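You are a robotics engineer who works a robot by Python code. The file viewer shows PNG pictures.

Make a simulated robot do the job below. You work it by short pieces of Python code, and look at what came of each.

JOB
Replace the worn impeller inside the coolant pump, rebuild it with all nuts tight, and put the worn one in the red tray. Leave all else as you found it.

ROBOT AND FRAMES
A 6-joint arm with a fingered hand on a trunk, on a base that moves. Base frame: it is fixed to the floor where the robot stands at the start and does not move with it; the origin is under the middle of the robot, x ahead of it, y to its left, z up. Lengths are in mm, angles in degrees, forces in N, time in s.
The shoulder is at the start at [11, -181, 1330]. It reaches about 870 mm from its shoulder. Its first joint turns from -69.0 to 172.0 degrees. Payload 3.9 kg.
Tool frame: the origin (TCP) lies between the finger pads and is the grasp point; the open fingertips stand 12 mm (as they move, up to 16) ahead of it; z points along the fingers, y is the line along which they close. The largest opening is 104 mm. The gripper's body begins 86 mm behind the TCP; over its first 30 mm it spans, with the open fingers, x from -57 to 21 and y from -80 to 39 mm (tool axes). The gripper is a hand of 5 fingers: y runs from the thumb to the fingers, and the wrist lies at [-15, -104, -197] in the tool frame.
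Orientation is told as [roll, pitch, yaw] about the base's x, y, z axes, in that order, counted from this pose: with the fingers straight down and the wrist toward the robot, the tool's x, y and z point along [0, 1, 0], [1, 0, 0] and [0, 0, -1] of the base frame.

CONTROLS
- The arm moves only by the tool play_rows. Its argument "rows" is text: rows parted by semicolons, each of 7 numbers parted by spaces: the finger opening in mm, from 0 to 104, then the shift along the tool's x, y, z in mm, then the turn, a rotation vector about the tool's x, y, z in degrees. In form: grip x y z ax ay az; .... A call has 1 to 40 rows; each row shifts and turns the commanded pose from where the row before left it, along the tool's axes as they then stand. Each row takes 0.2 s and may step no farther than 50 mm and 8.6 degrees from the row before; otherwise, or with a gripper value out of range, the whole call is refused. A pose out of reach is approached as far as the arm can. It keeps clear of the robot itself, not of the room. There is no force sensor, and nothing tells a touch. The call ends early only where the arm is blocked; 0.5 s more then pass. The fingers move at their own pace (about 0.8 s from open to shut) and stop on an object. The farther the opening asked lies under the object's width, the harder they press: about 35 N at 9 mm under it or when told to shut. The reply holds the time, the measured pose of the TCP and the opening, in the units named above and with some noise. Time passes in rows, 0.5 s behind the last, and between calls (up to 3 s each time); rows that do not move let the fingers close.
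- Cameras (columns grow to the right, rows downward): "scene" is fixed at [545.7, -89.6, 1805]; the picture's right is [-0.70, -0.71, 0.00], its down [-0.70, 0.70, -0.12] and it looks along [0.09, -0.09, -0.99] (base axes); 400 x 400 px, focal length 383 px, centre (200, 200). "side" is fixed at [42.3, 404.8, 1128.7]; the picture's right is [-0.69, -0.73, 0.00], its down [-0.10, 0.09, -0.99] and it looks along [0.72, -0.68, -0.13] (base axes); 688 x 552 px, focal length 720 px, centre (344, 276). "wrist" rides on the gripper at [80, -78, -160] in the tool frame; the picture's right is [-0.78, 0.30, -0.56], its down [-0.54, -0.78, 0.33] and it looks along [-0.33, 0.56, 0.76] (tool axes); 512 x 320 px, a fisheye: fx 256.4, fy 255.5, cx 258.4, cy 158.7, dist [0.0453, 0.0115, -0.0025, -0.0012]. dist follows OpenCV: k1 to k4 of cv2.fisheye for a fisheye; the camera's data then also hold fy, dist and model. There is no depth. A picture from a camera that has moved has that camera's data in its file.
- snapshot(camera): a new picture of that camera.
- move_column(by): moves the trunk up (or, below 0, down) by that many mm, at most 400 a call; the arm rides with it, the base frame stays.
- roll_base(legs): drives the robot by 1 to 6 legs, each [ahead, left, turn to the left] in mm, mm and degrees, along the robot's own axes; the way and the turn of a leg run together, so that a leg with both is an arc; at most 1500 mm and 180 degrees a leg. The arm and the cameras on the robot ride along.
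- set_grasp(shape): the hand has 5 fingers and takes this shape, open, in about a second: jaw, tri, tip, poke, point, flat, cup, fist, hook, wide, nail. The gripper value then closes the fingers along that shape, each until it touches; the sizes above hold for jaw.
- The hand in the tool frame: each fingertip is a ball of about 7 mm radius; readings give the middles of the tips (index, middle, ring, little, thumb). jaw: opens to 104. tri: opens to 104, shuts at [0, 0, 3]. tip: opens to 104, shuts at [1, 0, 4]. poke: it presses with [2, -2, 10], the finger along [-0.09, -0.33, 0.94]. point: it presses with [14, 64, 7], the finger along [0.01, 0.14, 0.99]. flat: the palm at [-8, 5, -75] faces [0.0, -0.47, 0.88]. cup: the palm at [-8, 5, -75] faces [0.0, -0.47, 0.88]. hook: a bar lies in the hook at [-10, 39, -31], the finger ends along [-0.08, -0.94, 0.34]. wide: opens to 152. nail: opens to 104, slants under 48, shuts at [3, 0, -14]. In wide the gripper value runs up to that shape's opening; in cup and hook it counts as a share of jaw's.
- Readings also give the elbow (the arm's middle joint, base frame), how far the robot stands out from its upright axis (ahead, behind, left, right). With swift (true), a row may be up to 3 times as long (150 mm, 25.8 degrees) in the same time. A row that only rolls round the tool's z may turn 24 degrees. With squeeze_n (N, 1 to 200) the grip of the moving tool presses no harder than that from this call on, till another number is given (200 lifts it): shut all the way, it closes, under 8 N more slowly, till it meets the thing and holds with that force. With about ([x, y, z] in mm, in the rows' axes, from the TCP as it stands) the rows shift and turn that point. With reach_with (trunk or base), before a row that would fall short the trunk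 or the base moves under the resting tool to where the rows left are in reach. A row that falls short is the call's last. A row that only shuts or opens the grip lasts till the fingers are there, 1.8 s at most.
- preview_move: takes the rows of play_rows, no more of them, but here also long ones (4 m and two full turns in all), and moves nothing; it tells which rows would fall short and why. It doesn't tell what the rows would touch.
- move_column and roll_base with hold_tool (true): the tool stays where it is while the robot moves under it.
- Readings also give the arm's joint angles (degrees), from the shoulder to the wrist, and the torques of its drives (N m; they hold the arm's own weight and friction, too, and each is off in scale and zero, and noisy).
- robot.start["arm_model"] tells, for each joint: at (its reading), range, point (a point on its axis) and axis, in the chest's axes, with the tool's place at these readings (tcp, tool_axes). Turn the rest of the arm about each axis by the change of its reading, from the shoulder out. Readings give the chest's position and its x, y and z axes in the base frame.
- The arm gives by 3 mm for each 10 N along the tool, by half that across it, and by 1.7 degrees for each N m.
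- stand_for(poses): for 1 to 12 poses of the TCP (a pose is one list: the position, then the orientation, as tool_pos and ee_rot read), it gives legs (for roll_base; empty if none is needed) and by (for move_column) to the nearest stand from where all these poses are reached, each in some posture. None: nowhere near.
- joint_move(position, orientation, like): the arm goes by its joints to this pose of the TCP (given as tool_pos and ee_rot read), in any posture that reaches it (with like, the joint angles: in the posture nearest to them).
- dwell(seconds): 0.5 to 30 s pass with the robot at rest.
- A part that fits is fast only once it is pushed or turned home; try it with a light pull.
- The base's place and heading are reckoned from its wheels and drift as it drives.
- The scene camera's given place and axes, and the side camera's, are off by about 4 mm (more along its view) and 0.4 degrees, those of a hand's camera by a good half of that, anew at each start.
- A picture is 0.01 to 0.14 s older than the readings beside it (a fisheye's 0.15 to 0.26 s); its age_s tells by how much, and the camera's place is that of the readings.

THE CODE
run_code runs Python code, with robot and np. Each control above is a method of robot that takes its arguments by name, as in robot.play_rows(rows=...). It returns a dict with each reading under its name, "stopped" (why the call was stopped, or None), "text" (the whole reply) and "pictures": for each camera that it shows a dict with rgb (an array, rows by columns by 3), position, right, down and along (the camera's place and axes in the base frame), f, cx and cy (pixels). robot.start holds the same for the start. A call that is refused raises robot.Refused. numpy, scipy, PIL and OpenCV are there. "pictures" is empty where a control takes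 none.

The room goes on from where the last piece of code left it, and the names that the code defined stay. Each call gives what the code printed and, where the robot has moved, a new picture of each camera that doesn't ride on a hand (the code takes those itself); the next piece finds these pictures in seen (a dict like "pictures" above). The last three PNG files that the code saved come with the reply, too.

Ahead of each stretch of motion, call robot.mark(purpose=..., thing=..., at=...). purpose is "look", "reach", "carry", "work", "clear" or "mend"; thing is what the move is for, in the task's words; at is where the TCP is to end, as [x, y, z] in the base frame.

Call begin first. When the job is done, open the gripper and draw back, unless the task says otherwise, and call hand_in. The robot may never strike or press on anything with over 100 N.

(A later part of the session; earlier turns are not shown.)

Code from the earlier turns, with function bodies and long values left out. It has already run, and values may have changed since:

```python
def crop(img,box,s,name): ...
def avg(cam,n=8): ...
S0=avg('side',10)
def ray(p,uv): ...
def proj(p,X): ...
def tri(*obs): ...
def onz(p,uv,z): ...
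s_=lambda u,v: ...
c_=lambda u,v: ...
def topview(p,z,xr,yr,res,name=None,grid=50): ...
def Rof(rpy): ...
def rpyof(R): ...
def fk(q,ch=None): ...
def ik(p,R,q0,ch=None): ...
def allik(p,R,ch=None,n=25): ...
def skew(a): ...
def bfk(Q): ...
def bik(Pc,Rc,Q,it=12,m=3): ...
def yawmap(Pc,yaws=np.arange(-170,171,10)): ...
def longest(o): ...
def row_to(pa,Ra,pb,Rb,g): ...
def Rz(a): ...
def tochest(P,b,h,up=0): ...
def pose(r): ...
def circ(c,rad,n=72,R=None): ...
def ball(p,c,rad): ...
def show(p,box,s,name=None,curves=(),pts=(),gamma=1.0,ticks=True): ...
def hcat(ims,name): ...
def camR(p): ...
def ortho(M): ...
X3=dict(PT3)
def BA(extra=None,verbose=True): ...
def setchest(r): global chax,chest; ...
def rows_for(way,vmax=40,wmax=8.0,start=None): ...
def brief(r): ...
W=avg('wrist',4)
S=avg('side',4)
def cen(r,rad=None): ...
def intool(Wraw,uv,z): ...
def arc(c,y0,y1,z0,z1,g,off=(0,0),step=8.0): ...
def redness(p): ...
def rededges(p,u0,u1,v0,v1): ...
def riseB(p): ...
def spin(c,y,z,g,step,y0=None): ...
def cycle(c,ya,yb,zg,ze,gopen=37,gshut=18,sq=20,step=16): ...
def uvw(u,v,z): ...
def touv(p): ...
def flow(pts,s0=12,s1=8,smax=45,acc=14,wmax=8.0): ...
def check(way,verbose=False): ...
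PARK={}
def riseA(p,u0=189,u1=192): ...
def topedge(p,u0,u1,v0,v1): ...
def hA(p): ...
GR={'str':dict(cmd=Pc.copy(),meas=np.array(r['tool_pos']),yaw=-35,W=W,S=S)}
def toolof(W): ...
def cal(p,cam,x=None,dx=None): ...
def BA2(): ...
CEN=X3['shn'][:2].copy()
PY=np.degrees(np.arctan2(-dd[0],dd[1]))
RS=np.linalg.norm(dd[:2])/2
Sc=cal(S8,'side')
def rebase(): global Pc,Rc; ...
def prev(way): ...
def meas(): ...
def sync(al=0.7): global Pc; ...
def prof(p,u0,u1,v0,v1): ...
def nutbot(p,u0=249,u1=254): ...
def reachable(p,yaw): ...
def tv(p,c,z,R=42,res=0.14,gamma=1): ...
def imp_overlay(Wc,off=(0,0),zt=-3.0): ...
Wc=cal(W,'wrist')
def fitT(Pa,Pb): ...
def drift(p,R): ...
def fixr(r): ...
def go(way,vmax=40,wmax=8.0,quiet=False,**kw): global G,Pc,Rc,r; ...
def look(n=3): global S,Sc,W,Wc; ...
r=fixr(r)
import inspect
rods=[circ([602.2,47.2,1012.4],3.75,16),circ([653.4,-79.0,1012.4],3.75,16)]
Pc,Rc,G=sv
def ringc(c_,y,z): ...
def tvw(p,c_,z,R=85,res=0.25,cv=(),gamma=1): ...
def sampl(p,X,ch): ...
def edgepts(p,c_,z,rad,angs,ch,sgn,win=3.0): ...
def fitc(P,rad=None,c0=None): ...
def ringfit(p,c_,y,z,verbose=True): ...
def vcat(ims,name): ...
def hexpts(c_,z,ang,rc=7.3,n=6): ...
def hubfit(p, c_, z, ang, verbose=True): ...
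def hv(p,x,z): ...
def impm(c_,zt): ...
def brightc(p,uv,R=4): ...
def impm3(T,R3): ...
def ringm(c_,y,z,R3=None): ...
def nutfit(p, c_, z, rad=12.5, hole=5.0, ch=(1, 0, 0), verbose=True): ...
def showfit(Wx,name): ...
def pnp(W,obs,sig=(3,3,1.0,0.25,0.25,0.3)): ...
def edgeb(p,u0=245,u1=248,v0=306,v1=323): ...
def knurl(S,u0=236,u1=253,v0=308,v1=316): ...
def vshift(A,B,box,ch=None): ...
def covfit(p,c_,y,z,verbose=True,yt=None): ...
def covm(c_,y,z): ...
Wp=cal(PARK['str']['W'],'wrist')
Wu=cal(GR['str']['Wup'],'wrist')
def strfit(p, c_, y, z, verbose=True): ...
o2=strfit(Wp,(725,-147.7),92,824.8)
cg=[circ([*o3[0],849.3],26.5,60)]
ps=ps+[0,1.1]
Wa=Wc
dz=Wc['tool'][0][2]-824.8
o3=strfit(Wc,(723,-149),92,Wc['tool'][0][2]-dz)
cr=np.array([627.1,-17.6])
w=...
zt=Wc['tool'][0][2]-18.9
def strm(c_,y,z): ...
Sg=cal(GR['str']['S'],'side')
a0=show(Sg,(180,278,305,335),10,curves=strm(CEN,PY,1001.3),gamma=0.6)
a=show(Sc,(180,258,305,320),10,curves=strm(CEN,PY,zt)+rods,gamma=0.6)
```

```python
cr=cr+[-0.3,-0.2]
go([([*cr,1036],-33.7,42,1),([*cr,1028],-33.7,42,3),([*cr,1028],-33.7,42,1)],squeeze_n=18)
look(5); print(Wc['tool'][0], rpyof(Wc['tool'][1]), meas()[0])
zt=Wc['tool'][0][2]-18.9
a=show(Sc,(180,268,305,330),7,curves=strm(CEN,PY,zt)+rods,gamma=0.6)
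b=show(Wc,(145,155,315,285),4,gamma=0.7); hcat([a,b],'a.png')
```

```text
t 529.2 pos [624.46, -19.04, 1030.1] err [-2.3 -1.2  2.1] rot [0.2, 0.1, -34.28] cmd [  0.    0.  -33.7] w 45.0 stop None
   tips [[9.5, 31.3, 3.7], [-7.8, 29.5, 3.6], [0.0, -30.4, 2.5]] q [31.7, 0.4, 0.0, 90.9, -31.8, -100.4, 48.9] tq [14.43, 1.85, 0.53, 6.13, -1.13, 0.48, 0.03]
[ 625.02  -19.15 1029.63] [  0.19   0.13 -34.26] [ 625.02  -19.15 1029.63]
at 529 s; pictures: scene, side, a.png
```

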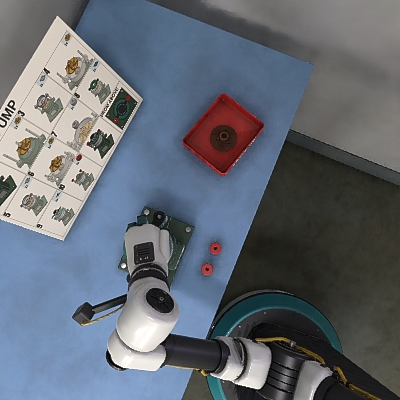

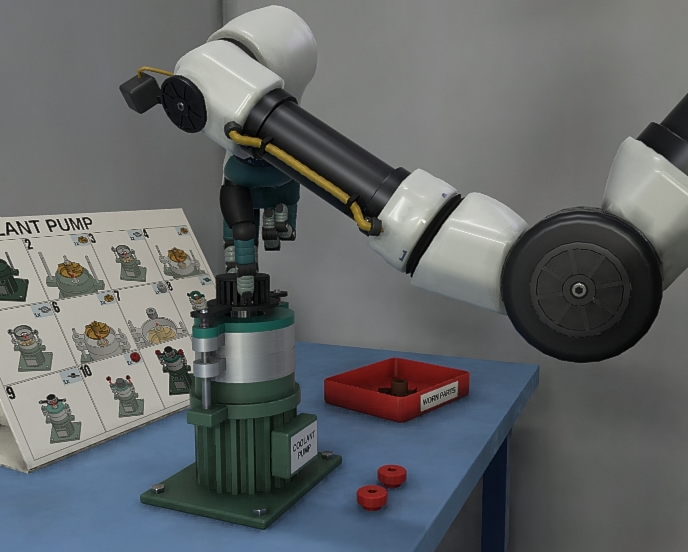

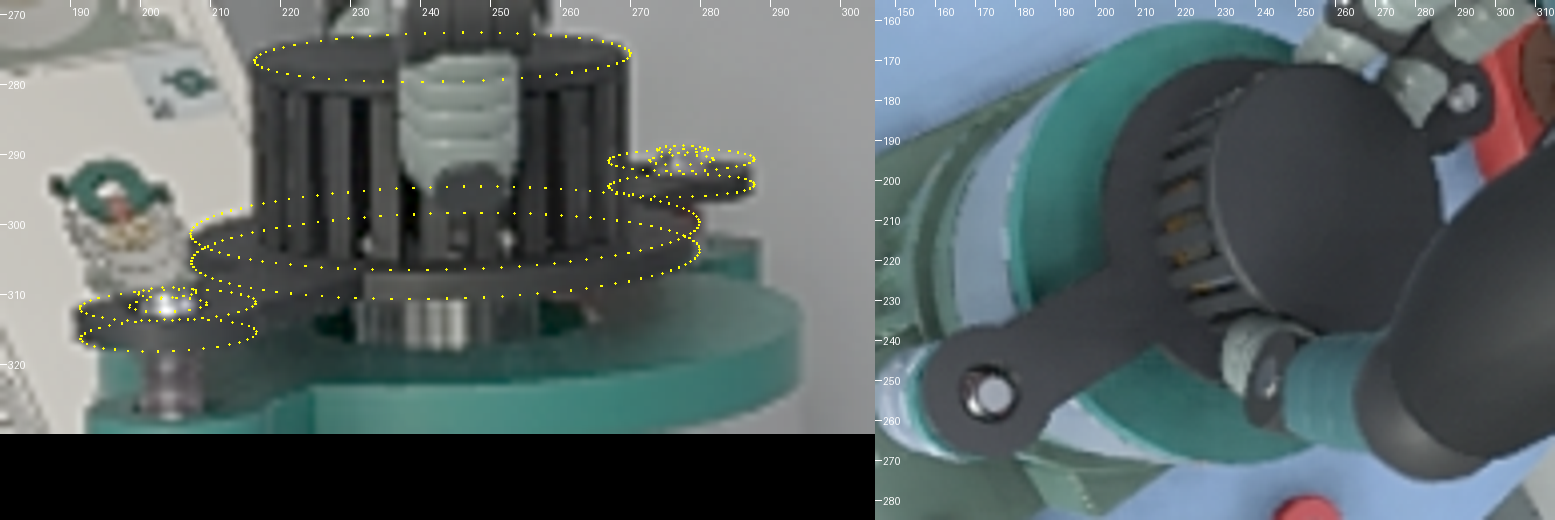

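```python
go([([*cr,1021],-33.7,42,1),([*cr,1016.4],-33.7,42,1),([*cr,1016.4],-33.7,42,1)],squeeze_n=18)
look(5); print(Wc['tool'][0], rpyof(Wc['tool'][1]), meas()[0])
a=show(Sc,(180,278,305,335),10,curves=strm(CEN,PY,1001.3),gamma=0.6); vcat([a0,a],'a.png')
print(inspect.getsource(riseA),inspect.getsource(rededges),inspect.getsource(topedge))
```

```text
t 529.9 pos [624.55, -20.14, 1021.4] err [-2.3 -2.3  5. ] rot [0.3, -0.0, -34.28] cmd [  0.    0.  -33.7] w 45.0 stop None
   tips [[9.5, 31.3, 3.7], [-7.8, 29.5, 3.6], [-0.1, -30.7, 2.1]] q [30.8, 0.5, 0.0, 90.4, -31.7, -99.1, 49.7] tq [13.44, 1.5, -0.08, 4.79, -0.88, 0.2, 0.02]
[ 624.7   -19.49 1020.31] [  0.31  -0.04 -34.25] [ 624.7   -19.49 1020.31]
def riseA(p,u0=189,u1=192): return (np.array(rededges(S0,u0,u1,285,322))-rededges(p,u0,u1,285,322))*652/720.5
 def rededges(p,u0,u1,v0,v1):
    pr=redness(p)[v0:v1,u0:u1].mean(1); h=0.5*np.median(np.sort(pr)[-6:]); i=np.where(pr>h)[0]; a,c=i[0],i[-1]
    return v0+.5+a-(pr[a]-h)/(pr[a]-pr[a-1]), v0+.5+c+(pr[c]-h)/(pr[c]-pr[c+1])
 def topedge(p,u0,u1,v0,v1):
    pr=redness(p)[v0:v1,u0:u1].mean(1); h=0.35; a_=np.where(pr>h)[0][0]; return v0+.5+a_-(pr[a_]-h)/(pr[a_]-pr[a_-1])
at 530 s; pictures: scene, side, a.png
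```

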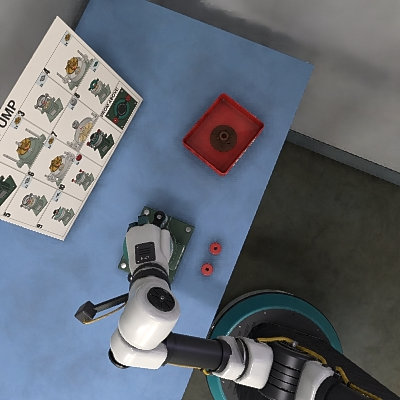

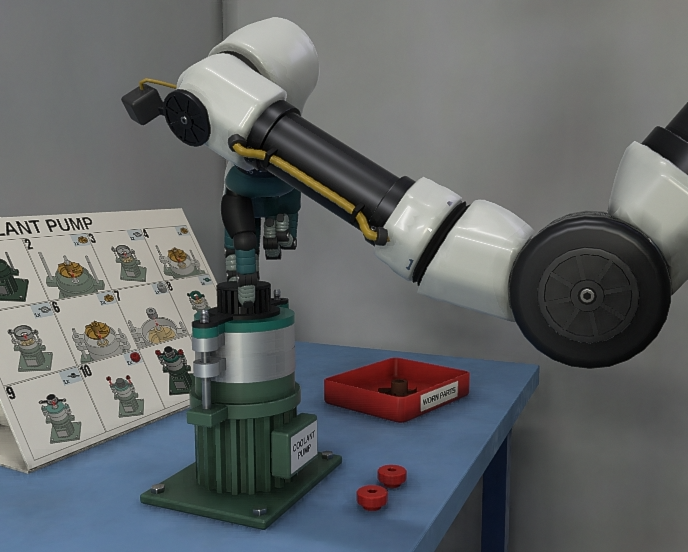

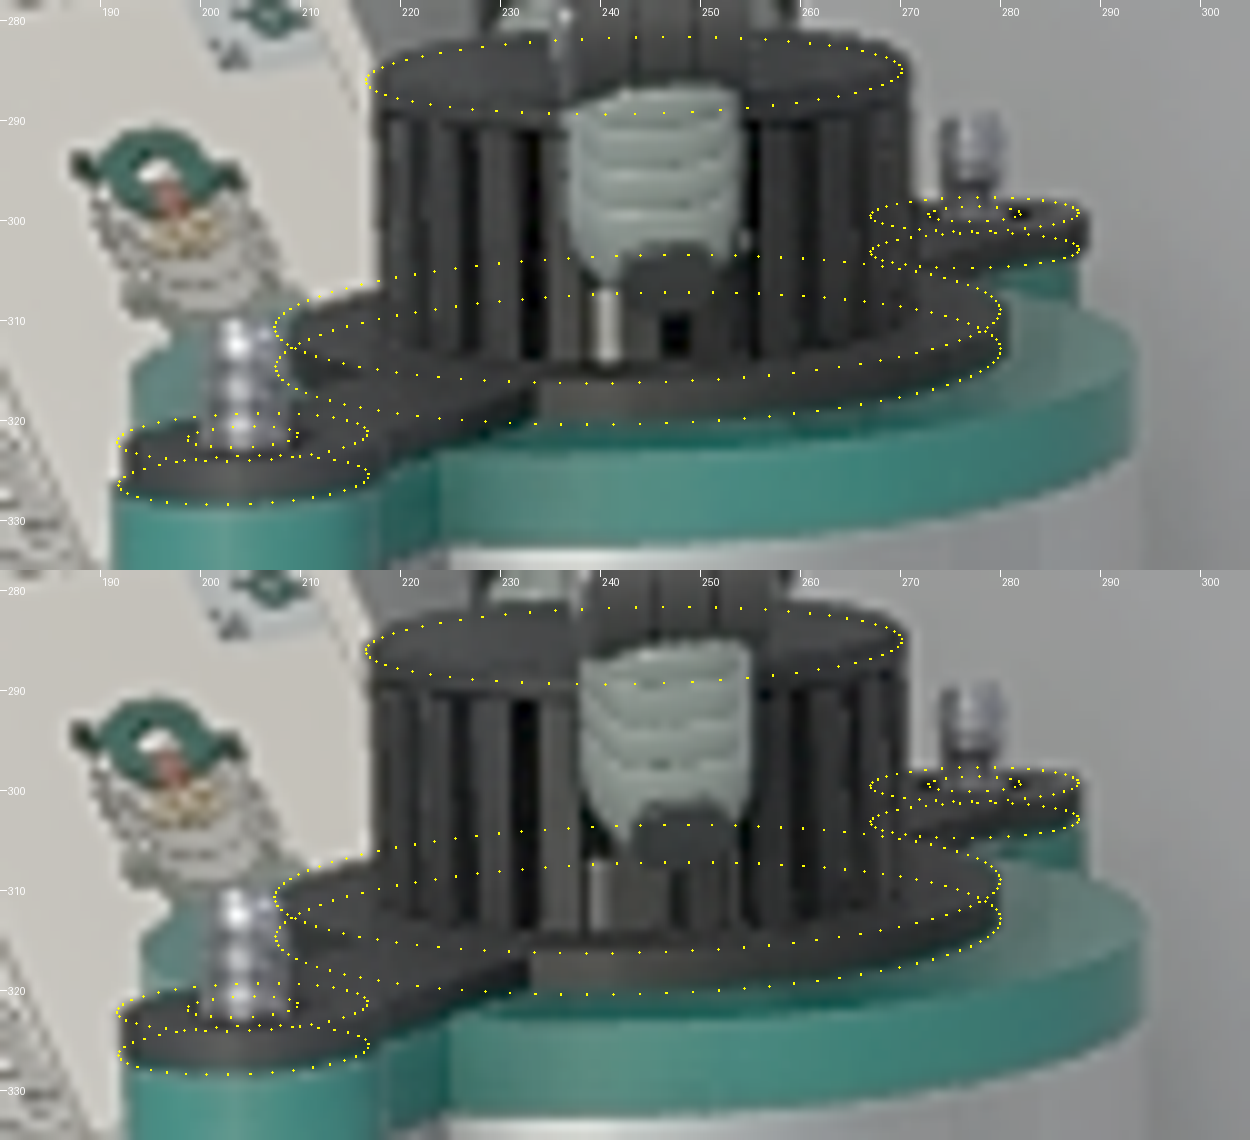

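```python
robot.mark(purpose='clear',thing='strainer',at=[626.8,-17.8,1042])
go([(Pc.copy(),-33.7,66,1),([*cr,1027],-33.7,66,1),([*cr,1042],-32,66,1)])
robot.mark(purpose='reach',thing='left red nut',at=[498,-68,836.5])
na=np.array([498.5,-67.3])
w2=flow([([603,-27,1050],-14,58),([548,-51,1036],24,46),([506,-66,965],52,41),([*na,890],60,40),([*na,854],60,40)],s0=16,s1=7)+[([*na,854],60,40,1)]*2
assert check(w2) and prev(w2)
go(w2)
look(5); print(Wc['tool'][0], rpyof(Wc['tool'][1]), meas()[0])
def redfit(p,c_,z,verbose=True):
    from scipy.optimize import minimize
    def sc_(x): return -(sampl(p,circ([*x,z],5.6,24),(1,0,0))-sampl(p,circ([*x,z],3.2,24),(1,0,0))).mean()
    best=min((minimize(sc_,np.array(c_)+d_,method='Nelder-Mead',options=dict(initial_simplex=np.array(c_)+d_+np.array([[0,0],[1,0],[0,1]]))) for d_ in ([0,0],[3,0],[-3,0],[0,3],[0,-3])),key=lambda s:s.fun)
    tp,tR=p['tool']; ct=tR.T@(np.r_[best.x,z]-tp)
    if verbose: print('nut',best.x.round(2),'tool',ct.round(2),round(best.fun))
    return best.x
def redm(c_,z): return [circ([*c_,z],15,48),circ([*c_,z],4.4,16),circ([*c_,z-11],15,48),circ([*c_,z-16],10,36)]
Wp=cal(PARK['nutA']['W'],'wrist'); xp=redfit(Wp,na,836.8); xn=redfit(Wc,na,836.8)
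tp,tR=Wc['tool']; tips=[tp+tR@np.array(t) for t in np.array(r['fingertips'])[[0,1,4]]]
hcat([tvw(Wp,xp,836.8,R=25,res=0.11,cv=redm(xp,836.8)[:2]),tvw(Wc,xn,836.8,R=25,res=0.11,cv=redm(xn,836.8)[:2]),show(Sc,(330,445,420,525),7,curves=[ball(Sc,t,7) for t in tips]+redm(xn,836.8),gamma=0.8)],'a.png')
```

```text
t 531.7 pos [625.15, -19.84, 1044.5] err [-1.7 -2.   2.5] rot [0.2, 0.0, -32.38] cmd [  0.   0. -32.] w 65.2 stop None
   tips [[7.7, 40.5, 3.3], [-7.8, 40.2, 4.6], [-0.4, -40.9, 3.0]] q [32.6, 0.7, 0.0, 92.6, -31.3, -101.8, 46.1] tq [14.85, 1.94, 0.31, 5.33, -1.09, 0.4, 0.02]
check rows 17 err 0.0 sv 44 qmin [  -9.    3.   98.  -26. -102.  -25.] qmax [ 30.  47. 128.  50. -64.  39.] elbow zmin [ 253. -140. 1036.]
preview: every row is in reach
t 536.0 pos [495.01, -69.41, 856.6] err [-3.5 -2.1  2.6] rot [-0.1, 0.1, 59.52] cmd [ 0.  0. 60.] w 41.6 stop None
   tips [[9.4, 26.6, 3.6], [-8.5, 28.3, 3.6], [0.2, -27.3, 2.5]] q [-8.9, 32.4, 0.0, 111.1, 46.1, -64.7, -23.5] tq [6.53, 7.25, 0.55, 5.73, -0.69, 0.47, -0.07]
[495.36 -68.68 856.5 ] [-0.09  0.1  59.55] [495.36 -68.68 856.5 ]
nut [498.47 -67.87] tool [-0.07  0.14  0.17] -89
nut [496.82 -67.77] tool [-0.77  1.56 19.69] -92
at 536 s; pictures: scene, side, a.png
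```

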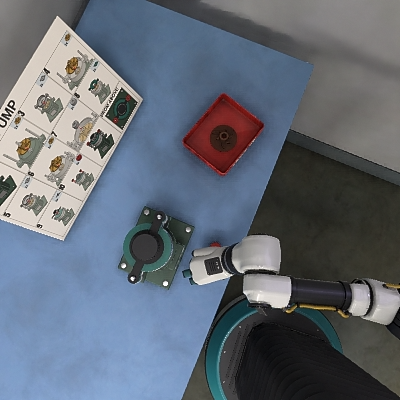

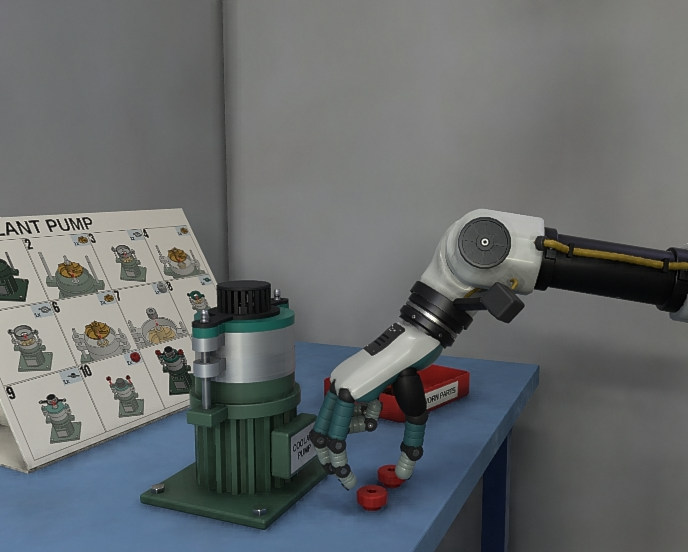

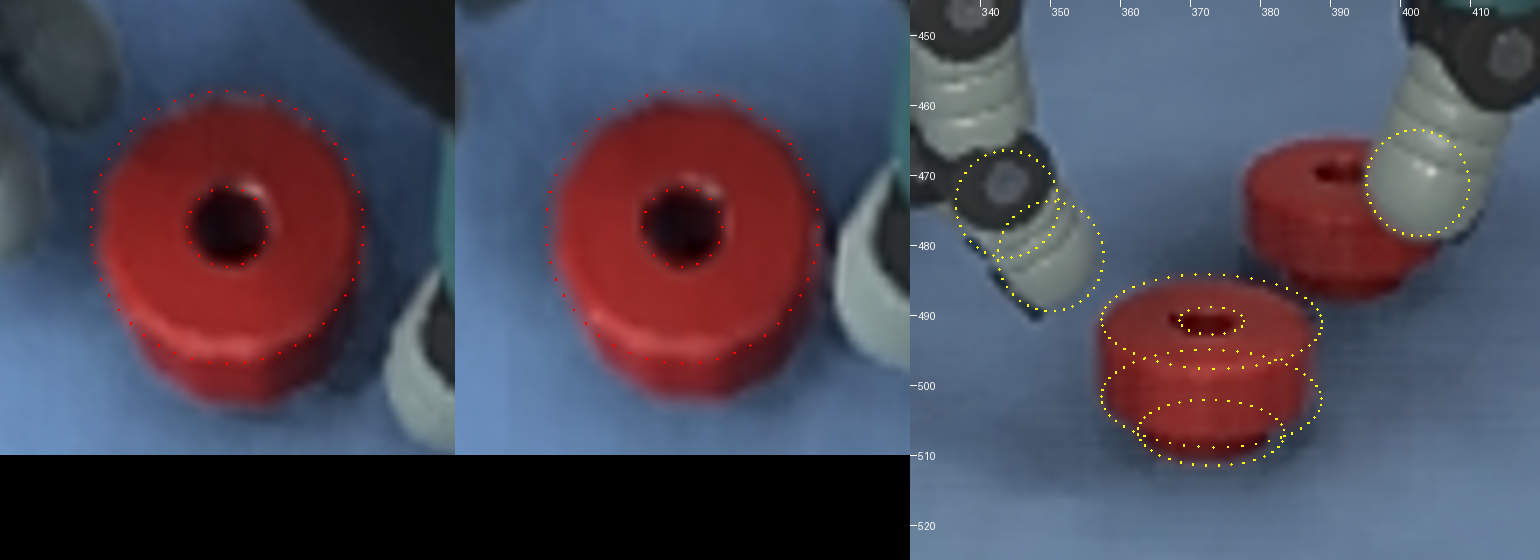

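```python
na=na+[2.0,0.5]
go([([*na,843],60,40,1),([*na,833],60,40,1),([*na,833],60,40,1)])
look(4); print(Wc['tool'][0]); xn=redfit(Wc,xn,836.8)
tp,tR=Wc['tool']; tips=[tp+tR@np.array(t) for t in np.array(r['fingertips'])[[0,1,4]]]
hcat([tvw(Wc,xn,836.8,R=25,res=0.11,cv=redm(xn,836.8)[:2]),show(Sc,(330,460,420,525),7,curves=[ball(Sc,t,7) for t in tips]+redm(xn,836.8),gamma=0.8)],'a.png')
```

```text
t 536.8 pos [497.22, -67.53, 834.7] err [-3.3 -0.7  1.7] rot [0.0, 0.1, 59.52] cmd [ 0.  0. 60.] w 41.6 stop None
   tips [[9.4, 26.6, 3.6], [-8.5, 28.3, 3.6], [0.2, -27.3, 2.5]] q [-7.7, 29.3, 0.0, 107.0, 45.0, -63.7, -27.2] tq [6.98, 7.16, 0.35, 5.87, -0.58, 0.66, 0.01]
[496.8  -66.51 834.49]
nut [495.55 -68.3 ] tool [ 0.17 -2.18 -2.31] -89
at 537 s; pictures: scene, side, a.png
```

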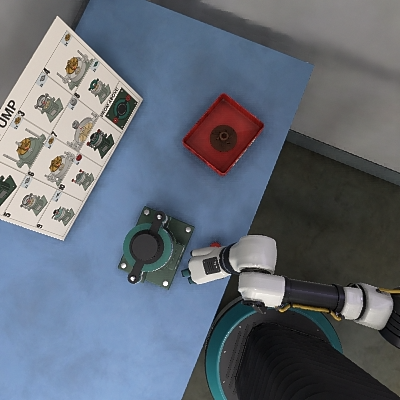

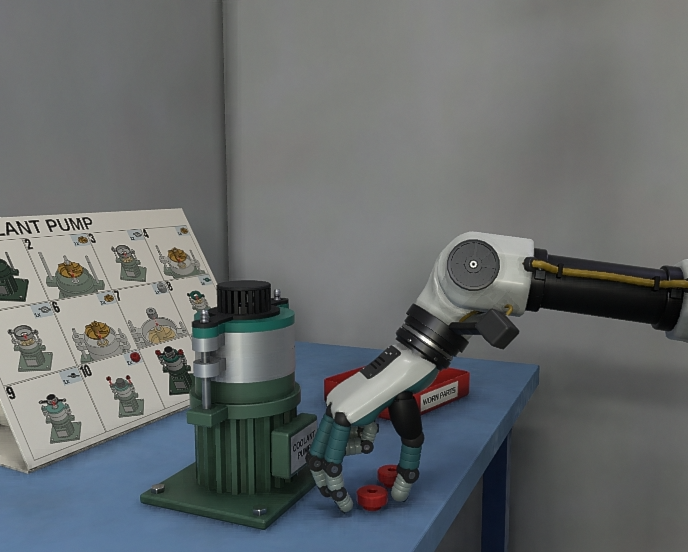

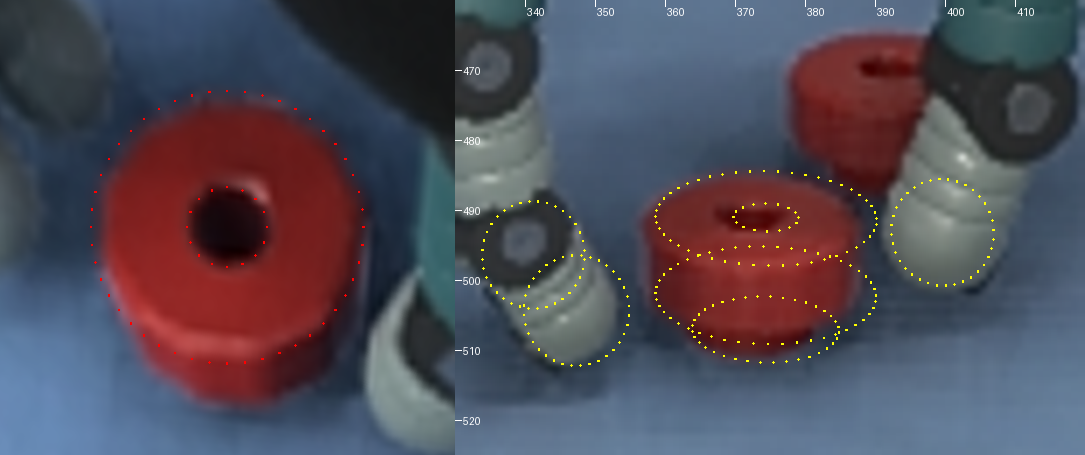

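```python
na=na+[0.5,-0.9]
go([([*na,833],60,38,1),([*na,833],60,18,1),([*na,833],60,18,1)],squeeze_n=20)
robot.mark(purpose='carry',thing='left red nut onto its rod',at=[602,47,1021])
go([([*na,840],60,18,1),([*na,856],60,18,1)],squeeze_n=20)
look(4); print(Wc['tool'][0]); cen(r); zt=Wc['tool'][0][2]+1.5; xn=redfit(Wc,Wc['tool'][0][:2],zt)
tp,tR=Wc['tool']; tips=[tp+tR@np.array(t) for t in np.array(r['fingertips'])[[0,1,4]]]
hcat([tvw(Wc,xn,zt,R=25,res=0.11,cv=redm(xn,zt)[:2]),show(Sc,(330,440,420,505),7,curves=redm(xn,zt),gamma=0.8)],'a.png')
```

```text
t 538.5 pos [498.01, -69.53, 835.5] err [-3.  -1.8  2.5] rot [0.0, 0.1, 59.52] cmd [ 0.  0. 60.] w 22.7 stop None
   tips [[8.9, 19.8, 4.2], [-9.4, 19.1, 2.7], [0.3, -16.9, 2.2]] q [-7.8, 29.8, 0.0, 107.0, 45.4, -63.4, -27.1] tq [6.16, 7.5, 0.49, 5.53, -0.51, 0.56, -0.02]
t 539.3 pos [498.02, -68.33, 858.4] err [-3.  -0.6  2.4] rot [-0.1, 0.1, 59.52] cmd [ 0.  0. 60.] w 22.7 stop None
   tips [[8.6, 18.5, 4.0], [-8.0, 18.5, 2.3], [0.0, -18.0, 1.8]] q [-8.1, 32.2, 0.0, 110.6, 46.2, -65.1, -23.7] tq [6.99, 7.1, 0.29, 5.94, -0.45, 0.44, 0.01]
[498.62 -68.72 857.86]
   grasp centre tool [0.3 1.2] rad 12.2 world [498.4 -67.2 855.7]
nut [498.11 -66.8 ] tool [ 1.41  1.39 -1.51] -78
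at 539 s; pictures: scene, side, a.png
```

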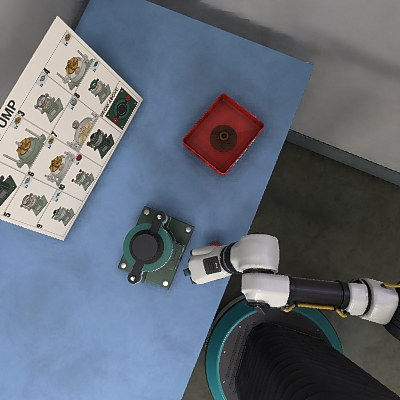

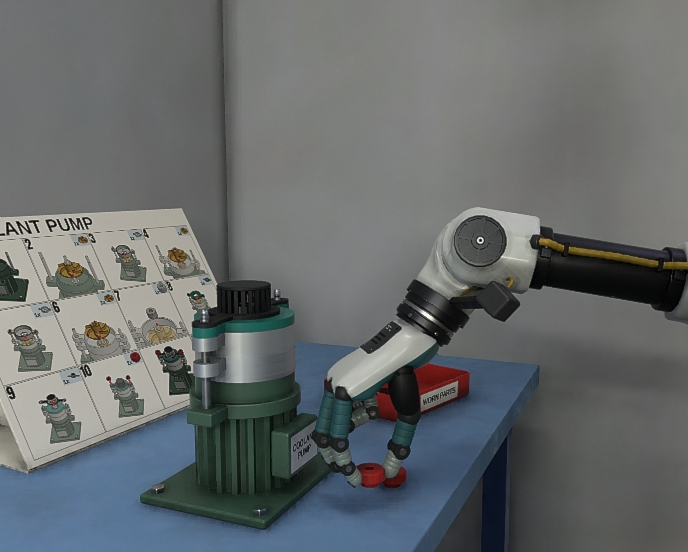

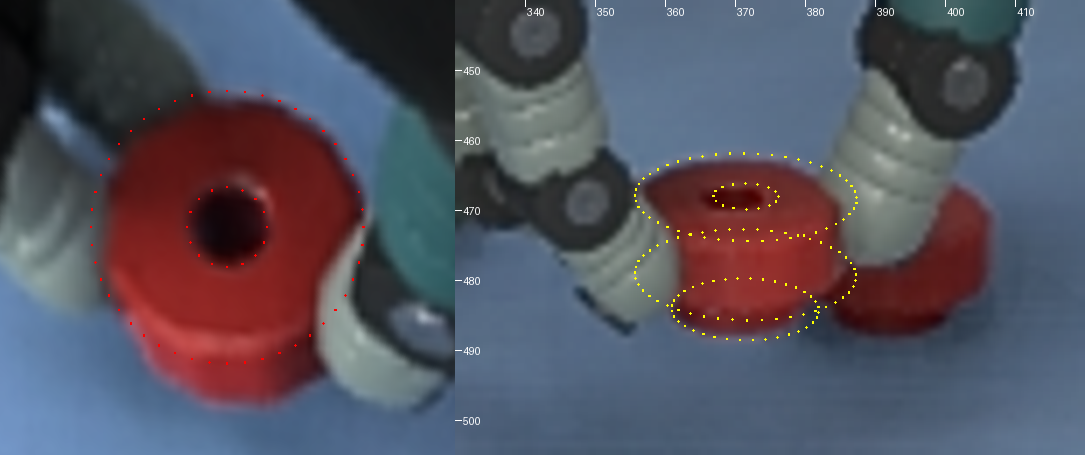

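```python
c=np.array([603.9,45.4])
w=flow([([503,-66,905],62,18),([513,-54,985],68,18),([550,-9,1040],84,18),([593,36,1046],98,18),([*c,1040],102,18),([*c,1030],102,18)],s0=14,s1=5,smax=40,acc=12)+[([*c,1030],102,18,1)]*2
assert check(w) and prev(w)
go(w,squeeze_n=20)
look(8); print(Wc['tool'][0], rpyof(Wc['tool'][1]), meas()[0]); cen(r)
tp,tR=Wc['tool']; zt=tp[2]+1.3
xn=redfit(Wc,tp[:2],zt)
RA=X3['rodA'][:2]; RB=X3['rodB'][:2]
a=show(Sc,(170,270,240,330),13,curves=redm(RA,zt)+rods,gamma=0.8)
b=show(Wc,(160,150,300,320),5,curves=rods+[circ([*RA,1001.3],11.3,36),circ([*CEN,1025.8],26.5,60)]+redm(xn,zt)[:2],pts=[X3[k] for k in ('b1','b2','b3')],gamma=0.8)
hcat([a,b],'a.png')
```

```text
check rows 12 err 0.0 sv 53 qmin [  -8.   19.   82.   49. -111.  -60.] qmax [ 42.  47. 121.  66. -66. -17.] elbow zmin [ 178. -300. 1058.]
preview: every row is in reach
t 542.9 pos [602.56, 43.37, 1033.5] err [-1.3 -2.   3.5] rot [0.0, 0.0, 101.42] cmd [  0.   0. 102.] w 21.9 stop None
   tips [[8.6, 18.5, 4.0], [-9.2, 17.8, 3.4], [0.3, -18.0, 3.1]] q [41.2, 18.8, 0.0, 84.0, 55.8, -110.6, -58.1] tq [15.78, 4.58, 0.42, 6.03, 0.08, 0.21, 0.04]
[ 602.31   44.02 1033.87] [  0.01   0.04 101.43] [ 602.31   44.02 1033.87]
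   grasp centre tool [0.4 1.2] rad 12.2 world [ 602.    44.5 1030. ]
nut [601.14  44.77] tool [ 1.    0.97 -1.3 ] -58
at 543 s; pictures: scene, side, a.png
```

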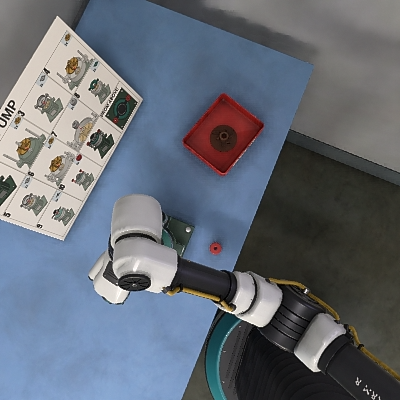

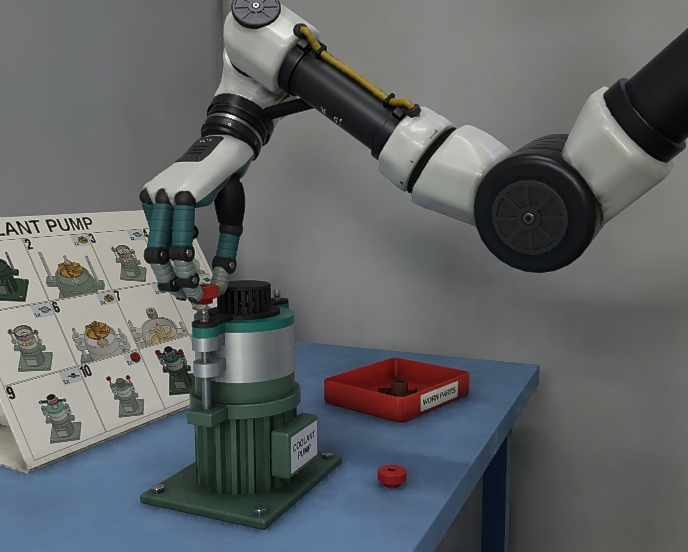

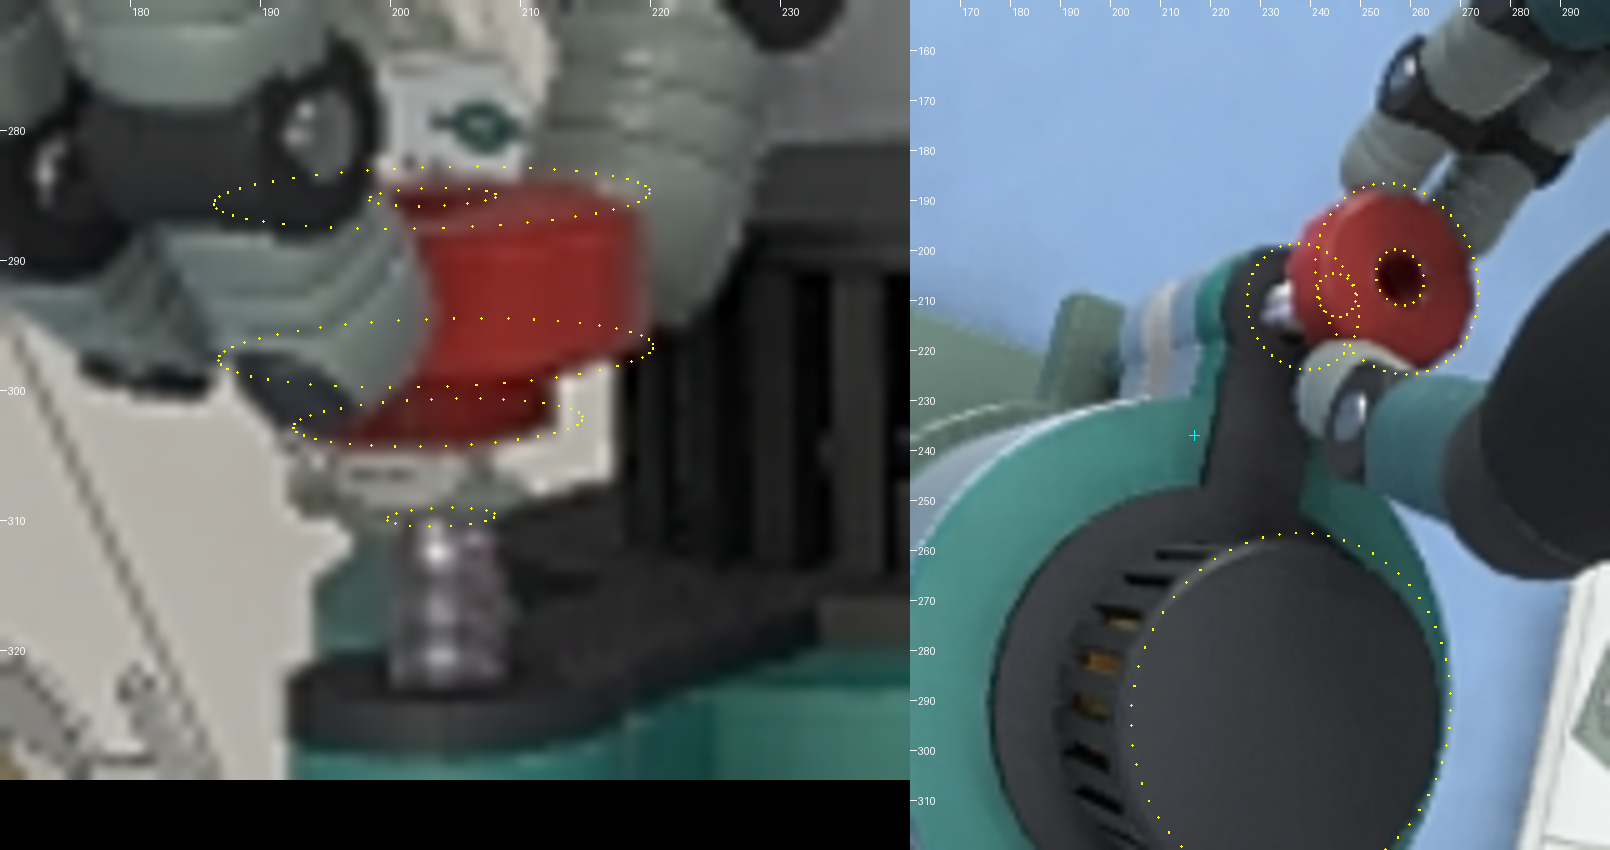

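```python
def rodm(c_): return [circ([*c_,z],3.8,14) for z in (1001.3,1012.4)]
def worldshift(W,obs):  # shift of the hand in x,y only, z from the side view
    return pnp(W,obs,sig=(3,3,0.7,0.15,0.15,0.3))
e=np.r_[RA,1001.3]; cg=np.r_[CEN,1025.8]
W2=worldshift(W,[(e,proj(Wc,e)+[-2.9,0.4]),(cg,proj(Wc,cg)+[-2.3,0.2])])
xn=redfit(W2,tp[:2],1034.7); print('nut - rod',xn-RA)
show(W2,(215,180,280,235),18,'a.png',curves=rodm(RA)+[circ([*RA,1001.3],11.3,36)]+redm(xn,1034.7)[:3],gamma=0.6)
```

```text
pnp dx [ 1.68  1.39  0.45  0.06  0.   -0.21] res [ 0.5 -0.3 -0.3  0.3] TCP [ 603.99   45.41 1034.32]
nut [603.19  46.69] tool [ 0.54  1.42 -0.38] -59
nut - rod [ 0.97 -0.49]
at 543 s; pictures: a.png
```

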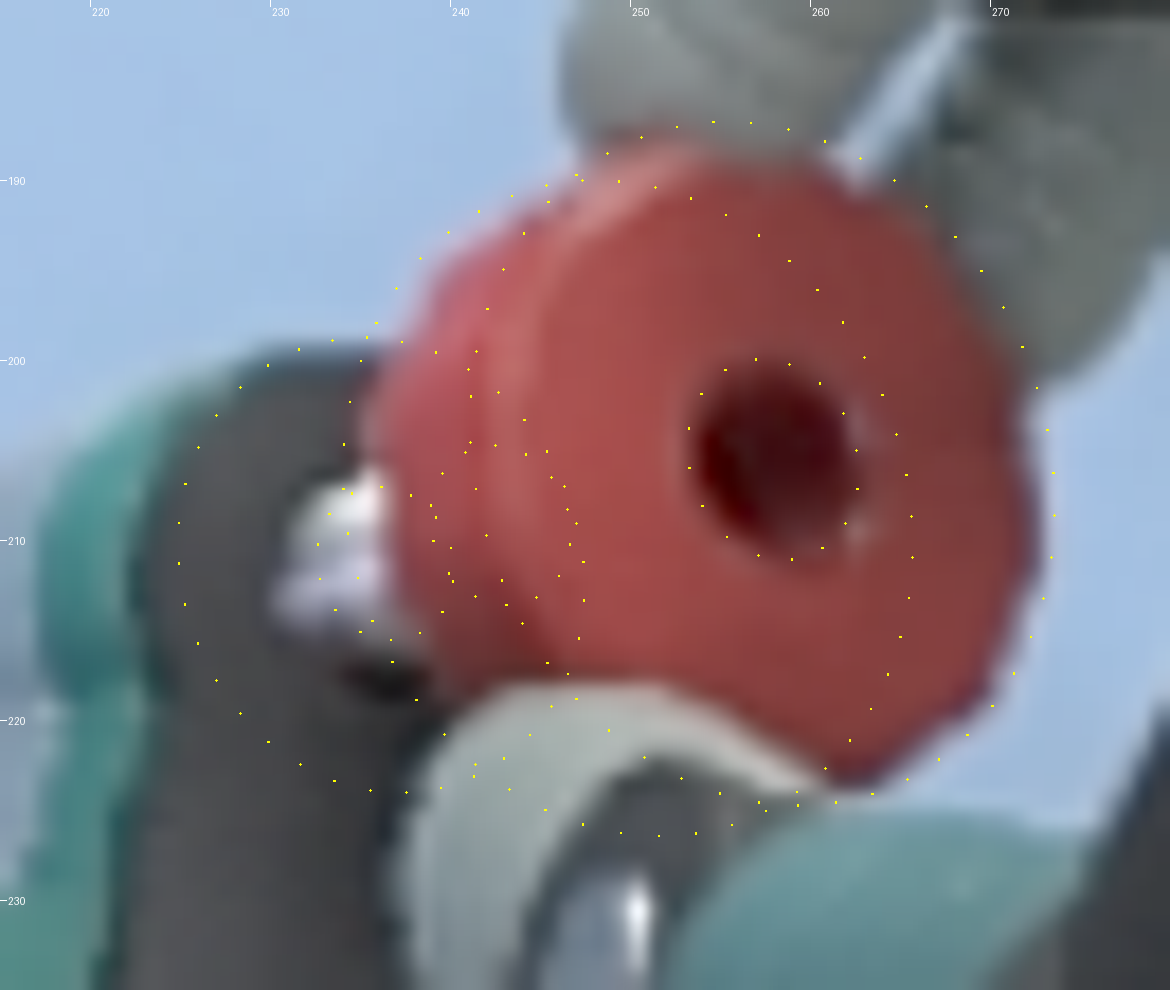

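```python
c=c+[-0.9,0.3]
go([([*c,1027],102,18,1),([*c,1020],102,18,2),([*c,1020],102,18,1)],squeeze_n=20)
look(6); print(Wc['tool'][0]); cen(r); xn=redfit(Wc,Wc['tool'][0][:2],Wc['tool'][0][2]+1.3); print('rise',hA(S))
a=show(Sc,(170,275,240,335),11,curves=redm(RA,1024.7),gamma=0.8)
b=show(Wc,(215,175,285,240),10,gamma=0.7); hcat([a,b],'a.png')
```

```text
t 543.8 pos [602.07, 46.07, 1023.8] err [-0.9  0.4  3.8] rot [0.1, 0.0, 101.42] cmd [  0.   0. 102.] w 22.0 stop None
   tips [[8.6, 18.5, 4.0], [-7.8, 17.3, 3.6], [0.3, -18.0, 3.1]] q [40.5, 18.4, 0.0, 83.3, 55.0, -109.6, -59.2] tq [16.32, 3.22, -0.01, 6.22, -0.03, 0.55, 0.0]
[ 602.32   45.62 1022.66]
   grasp centre tool [1.6 0.9] rad 11.9 world [ 600.3   46.6 1020.2]
nut [601.15  46.13] tool [ 1.05  0.72 -1.3 ] -55
rise [6.38 7.6 ]
at 544 s; pictures: scene, side, a.png
```

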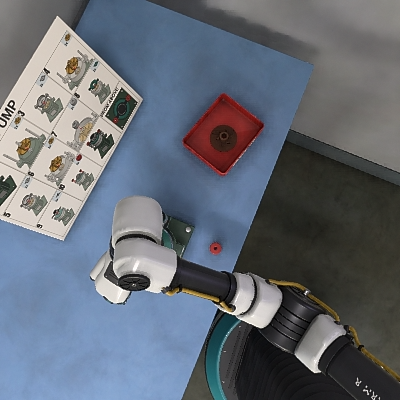

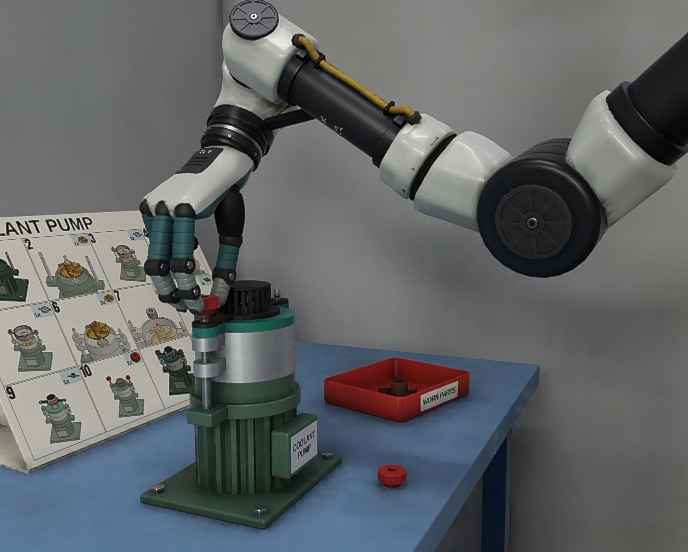

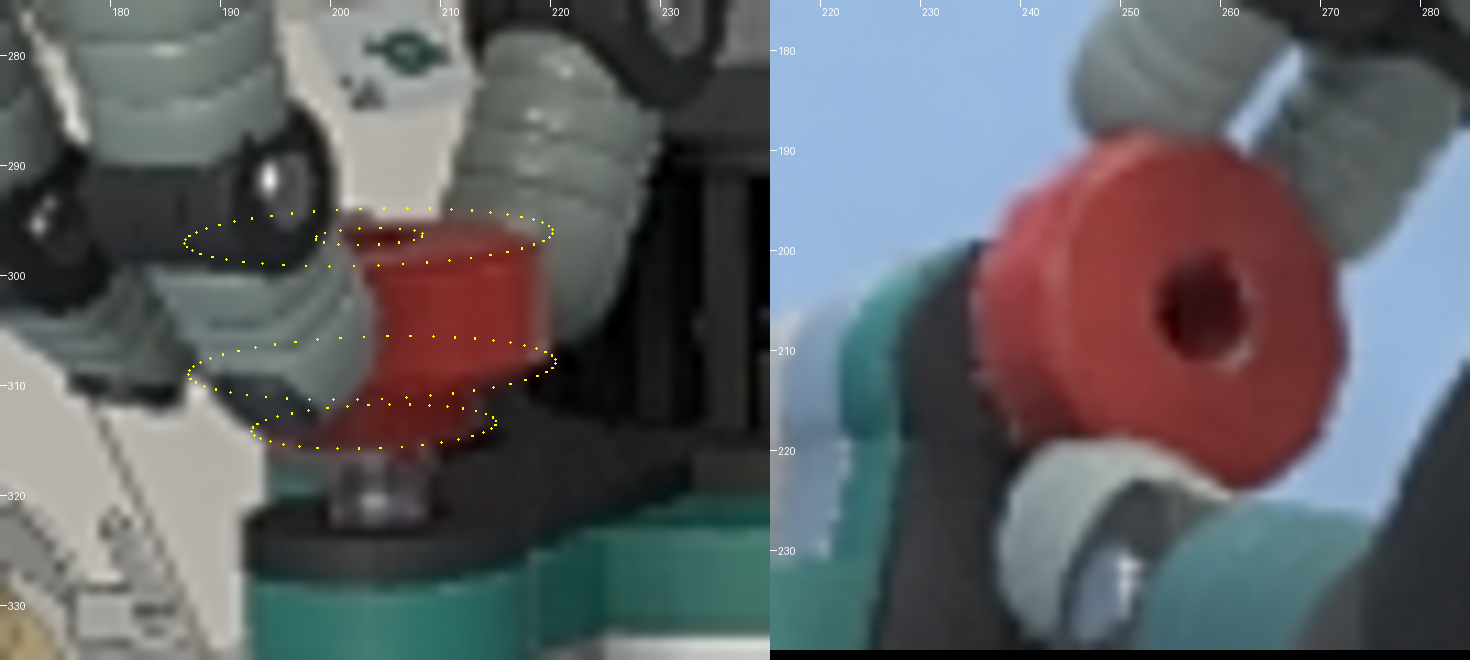

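```python
robot.mark(purpose='work',thing='screw the left red nut on',at=[602,47,1016])
go([([*c,1016.4],102,18,2),([*c,1016.4],102,18,1)],squeeze_n=20)
look(5); print('rise',hA(S)); Sa=S
a0_=np.array([602.2,46.5])
w=arc(a0_,102,-42,1016.4,1015.8,18,off=(1.0,1.0),step=8.0)
assert check(w) and prev(w)
go(w,squeeze_n=20)
look(5); cen(r); xn=redfit(Wc,Wc['tool'][0][:2],Wc['tool'][0][2]+1.3); Sb=S
hcat([show(p_,(170,280,240,335),8,gamma=0.8) for p_ in (Sa,Sb,S0)],'a.png')
```

```text
t 544.6 pos [602.26, 44.37, 1020.3] err [-0.7 -1.3  3.9] rot [-0.1, 0.1, 101.42] cmd [  0.   0. 102.] w 22.6 stop None
   tips [[8.9, 16.9, 3.2], [-7.8, 17.3, 3.6], [0.3, -18.0, 3.1]] q [40.3, 18.3, 0.0, 83.0, 54.8, -109.3, -59.6] tq [14.77, 2.54, 0.41, 5.55, 0.07, 0.58, -0.05]
rise [4.3  5.08]
check rows 18 err 0.0 sv 88 qmin [  25.  -10.   83.  -44. -105.  -54.] qmax [ 38.  19. 104.  54. -92.  59.] elbow zmin [ 258.  -70. 1043.]
preview: every row is in reach
t 548.7 pos [600.06, 44.28, 1020.3] err [-0.7 -2.1  4.5] rot [0.3, -0.2, -42.48] cmd [  0.   0. -42.] w 22.3 stop None
   tips [[8.9, 16.9, 3.2], [-8.6, 17.8, 2.3], [0.3, -17.9, 1.3]] q [33.6, -10.6, 0.0, 83.4, -45.3, -100.4, 59.0] tq [13.76, -0.25, 0.42, 4.54, -1.04, 0.17, 0.02]
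   grasp centre tool [-0.7  0.8] rad 11.7 world [ 600.2   43.2 1018. ]
nut [600.84  44.09] tool [ 0.37  0.38 -1.3 ] -58
at 549 s; pictures: scene, side, a.png
```

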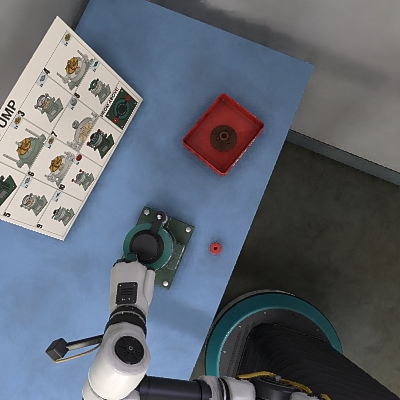

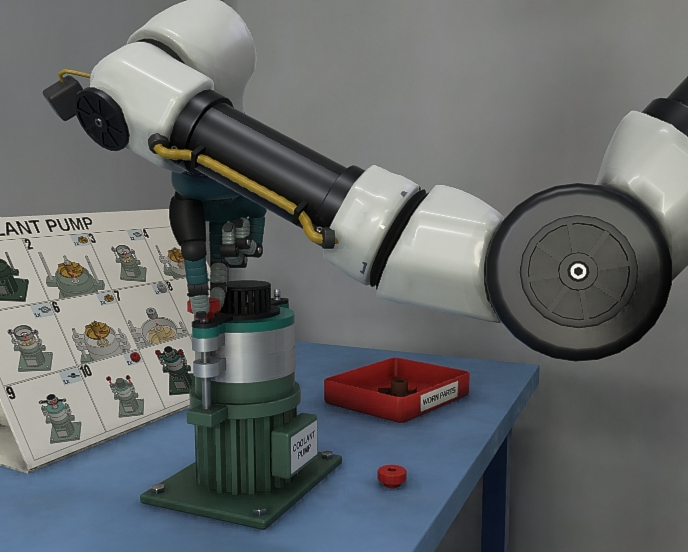

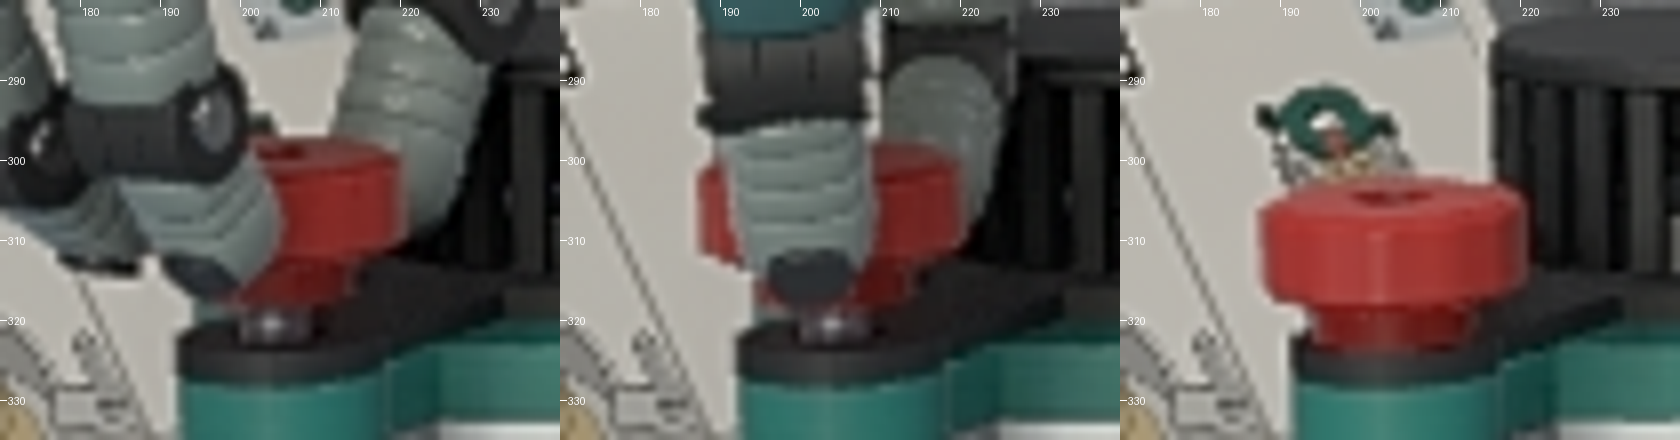

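```python
ca=np.array([602.4,46.5]); z=1015.9
def hA2(p): return np.round([riseA(p,215,218)[1],riseA(p,188,190)[1],riseA(p,188,190)[0]],2)
print(hA2(Sb))
for k in range(4):
    cycle(ca,102,-42,z,z-0.5,gopen=37,gshut=18,sq=20,step=16); z-=0.5
    look(4); cen(r); print('rise',hA2(S))
hcat([show(p_,(170,280,240,335),8,gamma=0.8) for p_ in (S,S0)]+[show(Wc,(215,175,285,240),7,gamma=0.7)],'a.png')
```

```text
[4.82 4.44 4.28]
t 554.4 pos [600.46, 43.78, 1018.8] err [-1.9 -2.7  3.4] rot [-0.1, -0.4, -42.48] cmd [  0.   0. -42.] w 21.9 stop None
   tips [[8.0, 18.0, 3.6], [-8.1, 17.6, 4.3], [-1.5, -20.4, 1.8]] q [33.6, -10.5, 0.0, 82.9, -45.6, -100.2, 59.2] tq [16.17, -0.52, 0.9, 5.72, -1.38, 0.78, 0.09]
   grasp centre tool [ 0.4 -0.5] rad 13.0 world [ 600.4   44.4 1015.6]
rise [4.14 3.83 3.81]
t 560.1 pos [600.07, 44.68, 1018.2] err [-2.3 -1.8  3.3] rot [0.2, -0.3, -42.28] cmd [  0.   0. -42.] w 22.2 stop None
   tips [[7.9, 18.4, 3.0], [-8.8, 16.6, 3.3], [-1.5, -20.4, 1.8]] q [33.4, -10.4, 0.0, 83.2, -45.3, -100.0, 59.2] tq [16.38, -1.22, 0.97, 6.55, -1.43, 1.31, 0.23]
   grasp centre tool [ 1.5 -0.6] rad 13.0 world [ 600.7   46.2 1015.5]
rise [3.35 3.44 3.24]
t 566.0 pos [601.77, 46.17, 1017.6] err [-0.6 -0.3  3.2] rot [0.2, -0.2, -42.58] cmd [  0.   0. -42.] w 22.7 stop None
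   tips [[8.2, 17.1, 4.6], [-8.7, 18.0, 3.2], [-0.9, -18.9, 2.5]] q [33.6, -10.4, 0.0, 82.9, -44.9, -100.1, 59.5] tq [15.93, 0.78, 0.1, 5.7, -1.5, 0.8, 0.18]
   grasp centre tool [-1.2  0.3] rad 12.2 world [ 601.2   45.1 1014.2]
rise [3.22 2.87 2.71]
t 572.1 pos [601.37, 44.97, 1016.3] err [-1.  -1.5  2.4] rot [0.1, -0.3, -42.58] cmd [  0.   0. -42.] w 22.0 stop None
   tips [[8.9, 16.1, 2.6], [-8.5, 16.2, 3.5], [-0.9, -18.9, 2.5]] q [33.5, -10.5, 0.0, 82.9, -45.4, -100.0, 59.5] tq [16.65, -0.2, 0.25, 6.1, -1.45, 1.02, 0.18]
   grasp centre tool [ 0.1 -0.3] rad 11.6 world [ 601.2   45.3 1013.4]
rise [2.74 2.47 2.44]
at 572 s; pictures: scene, side, a.png
```

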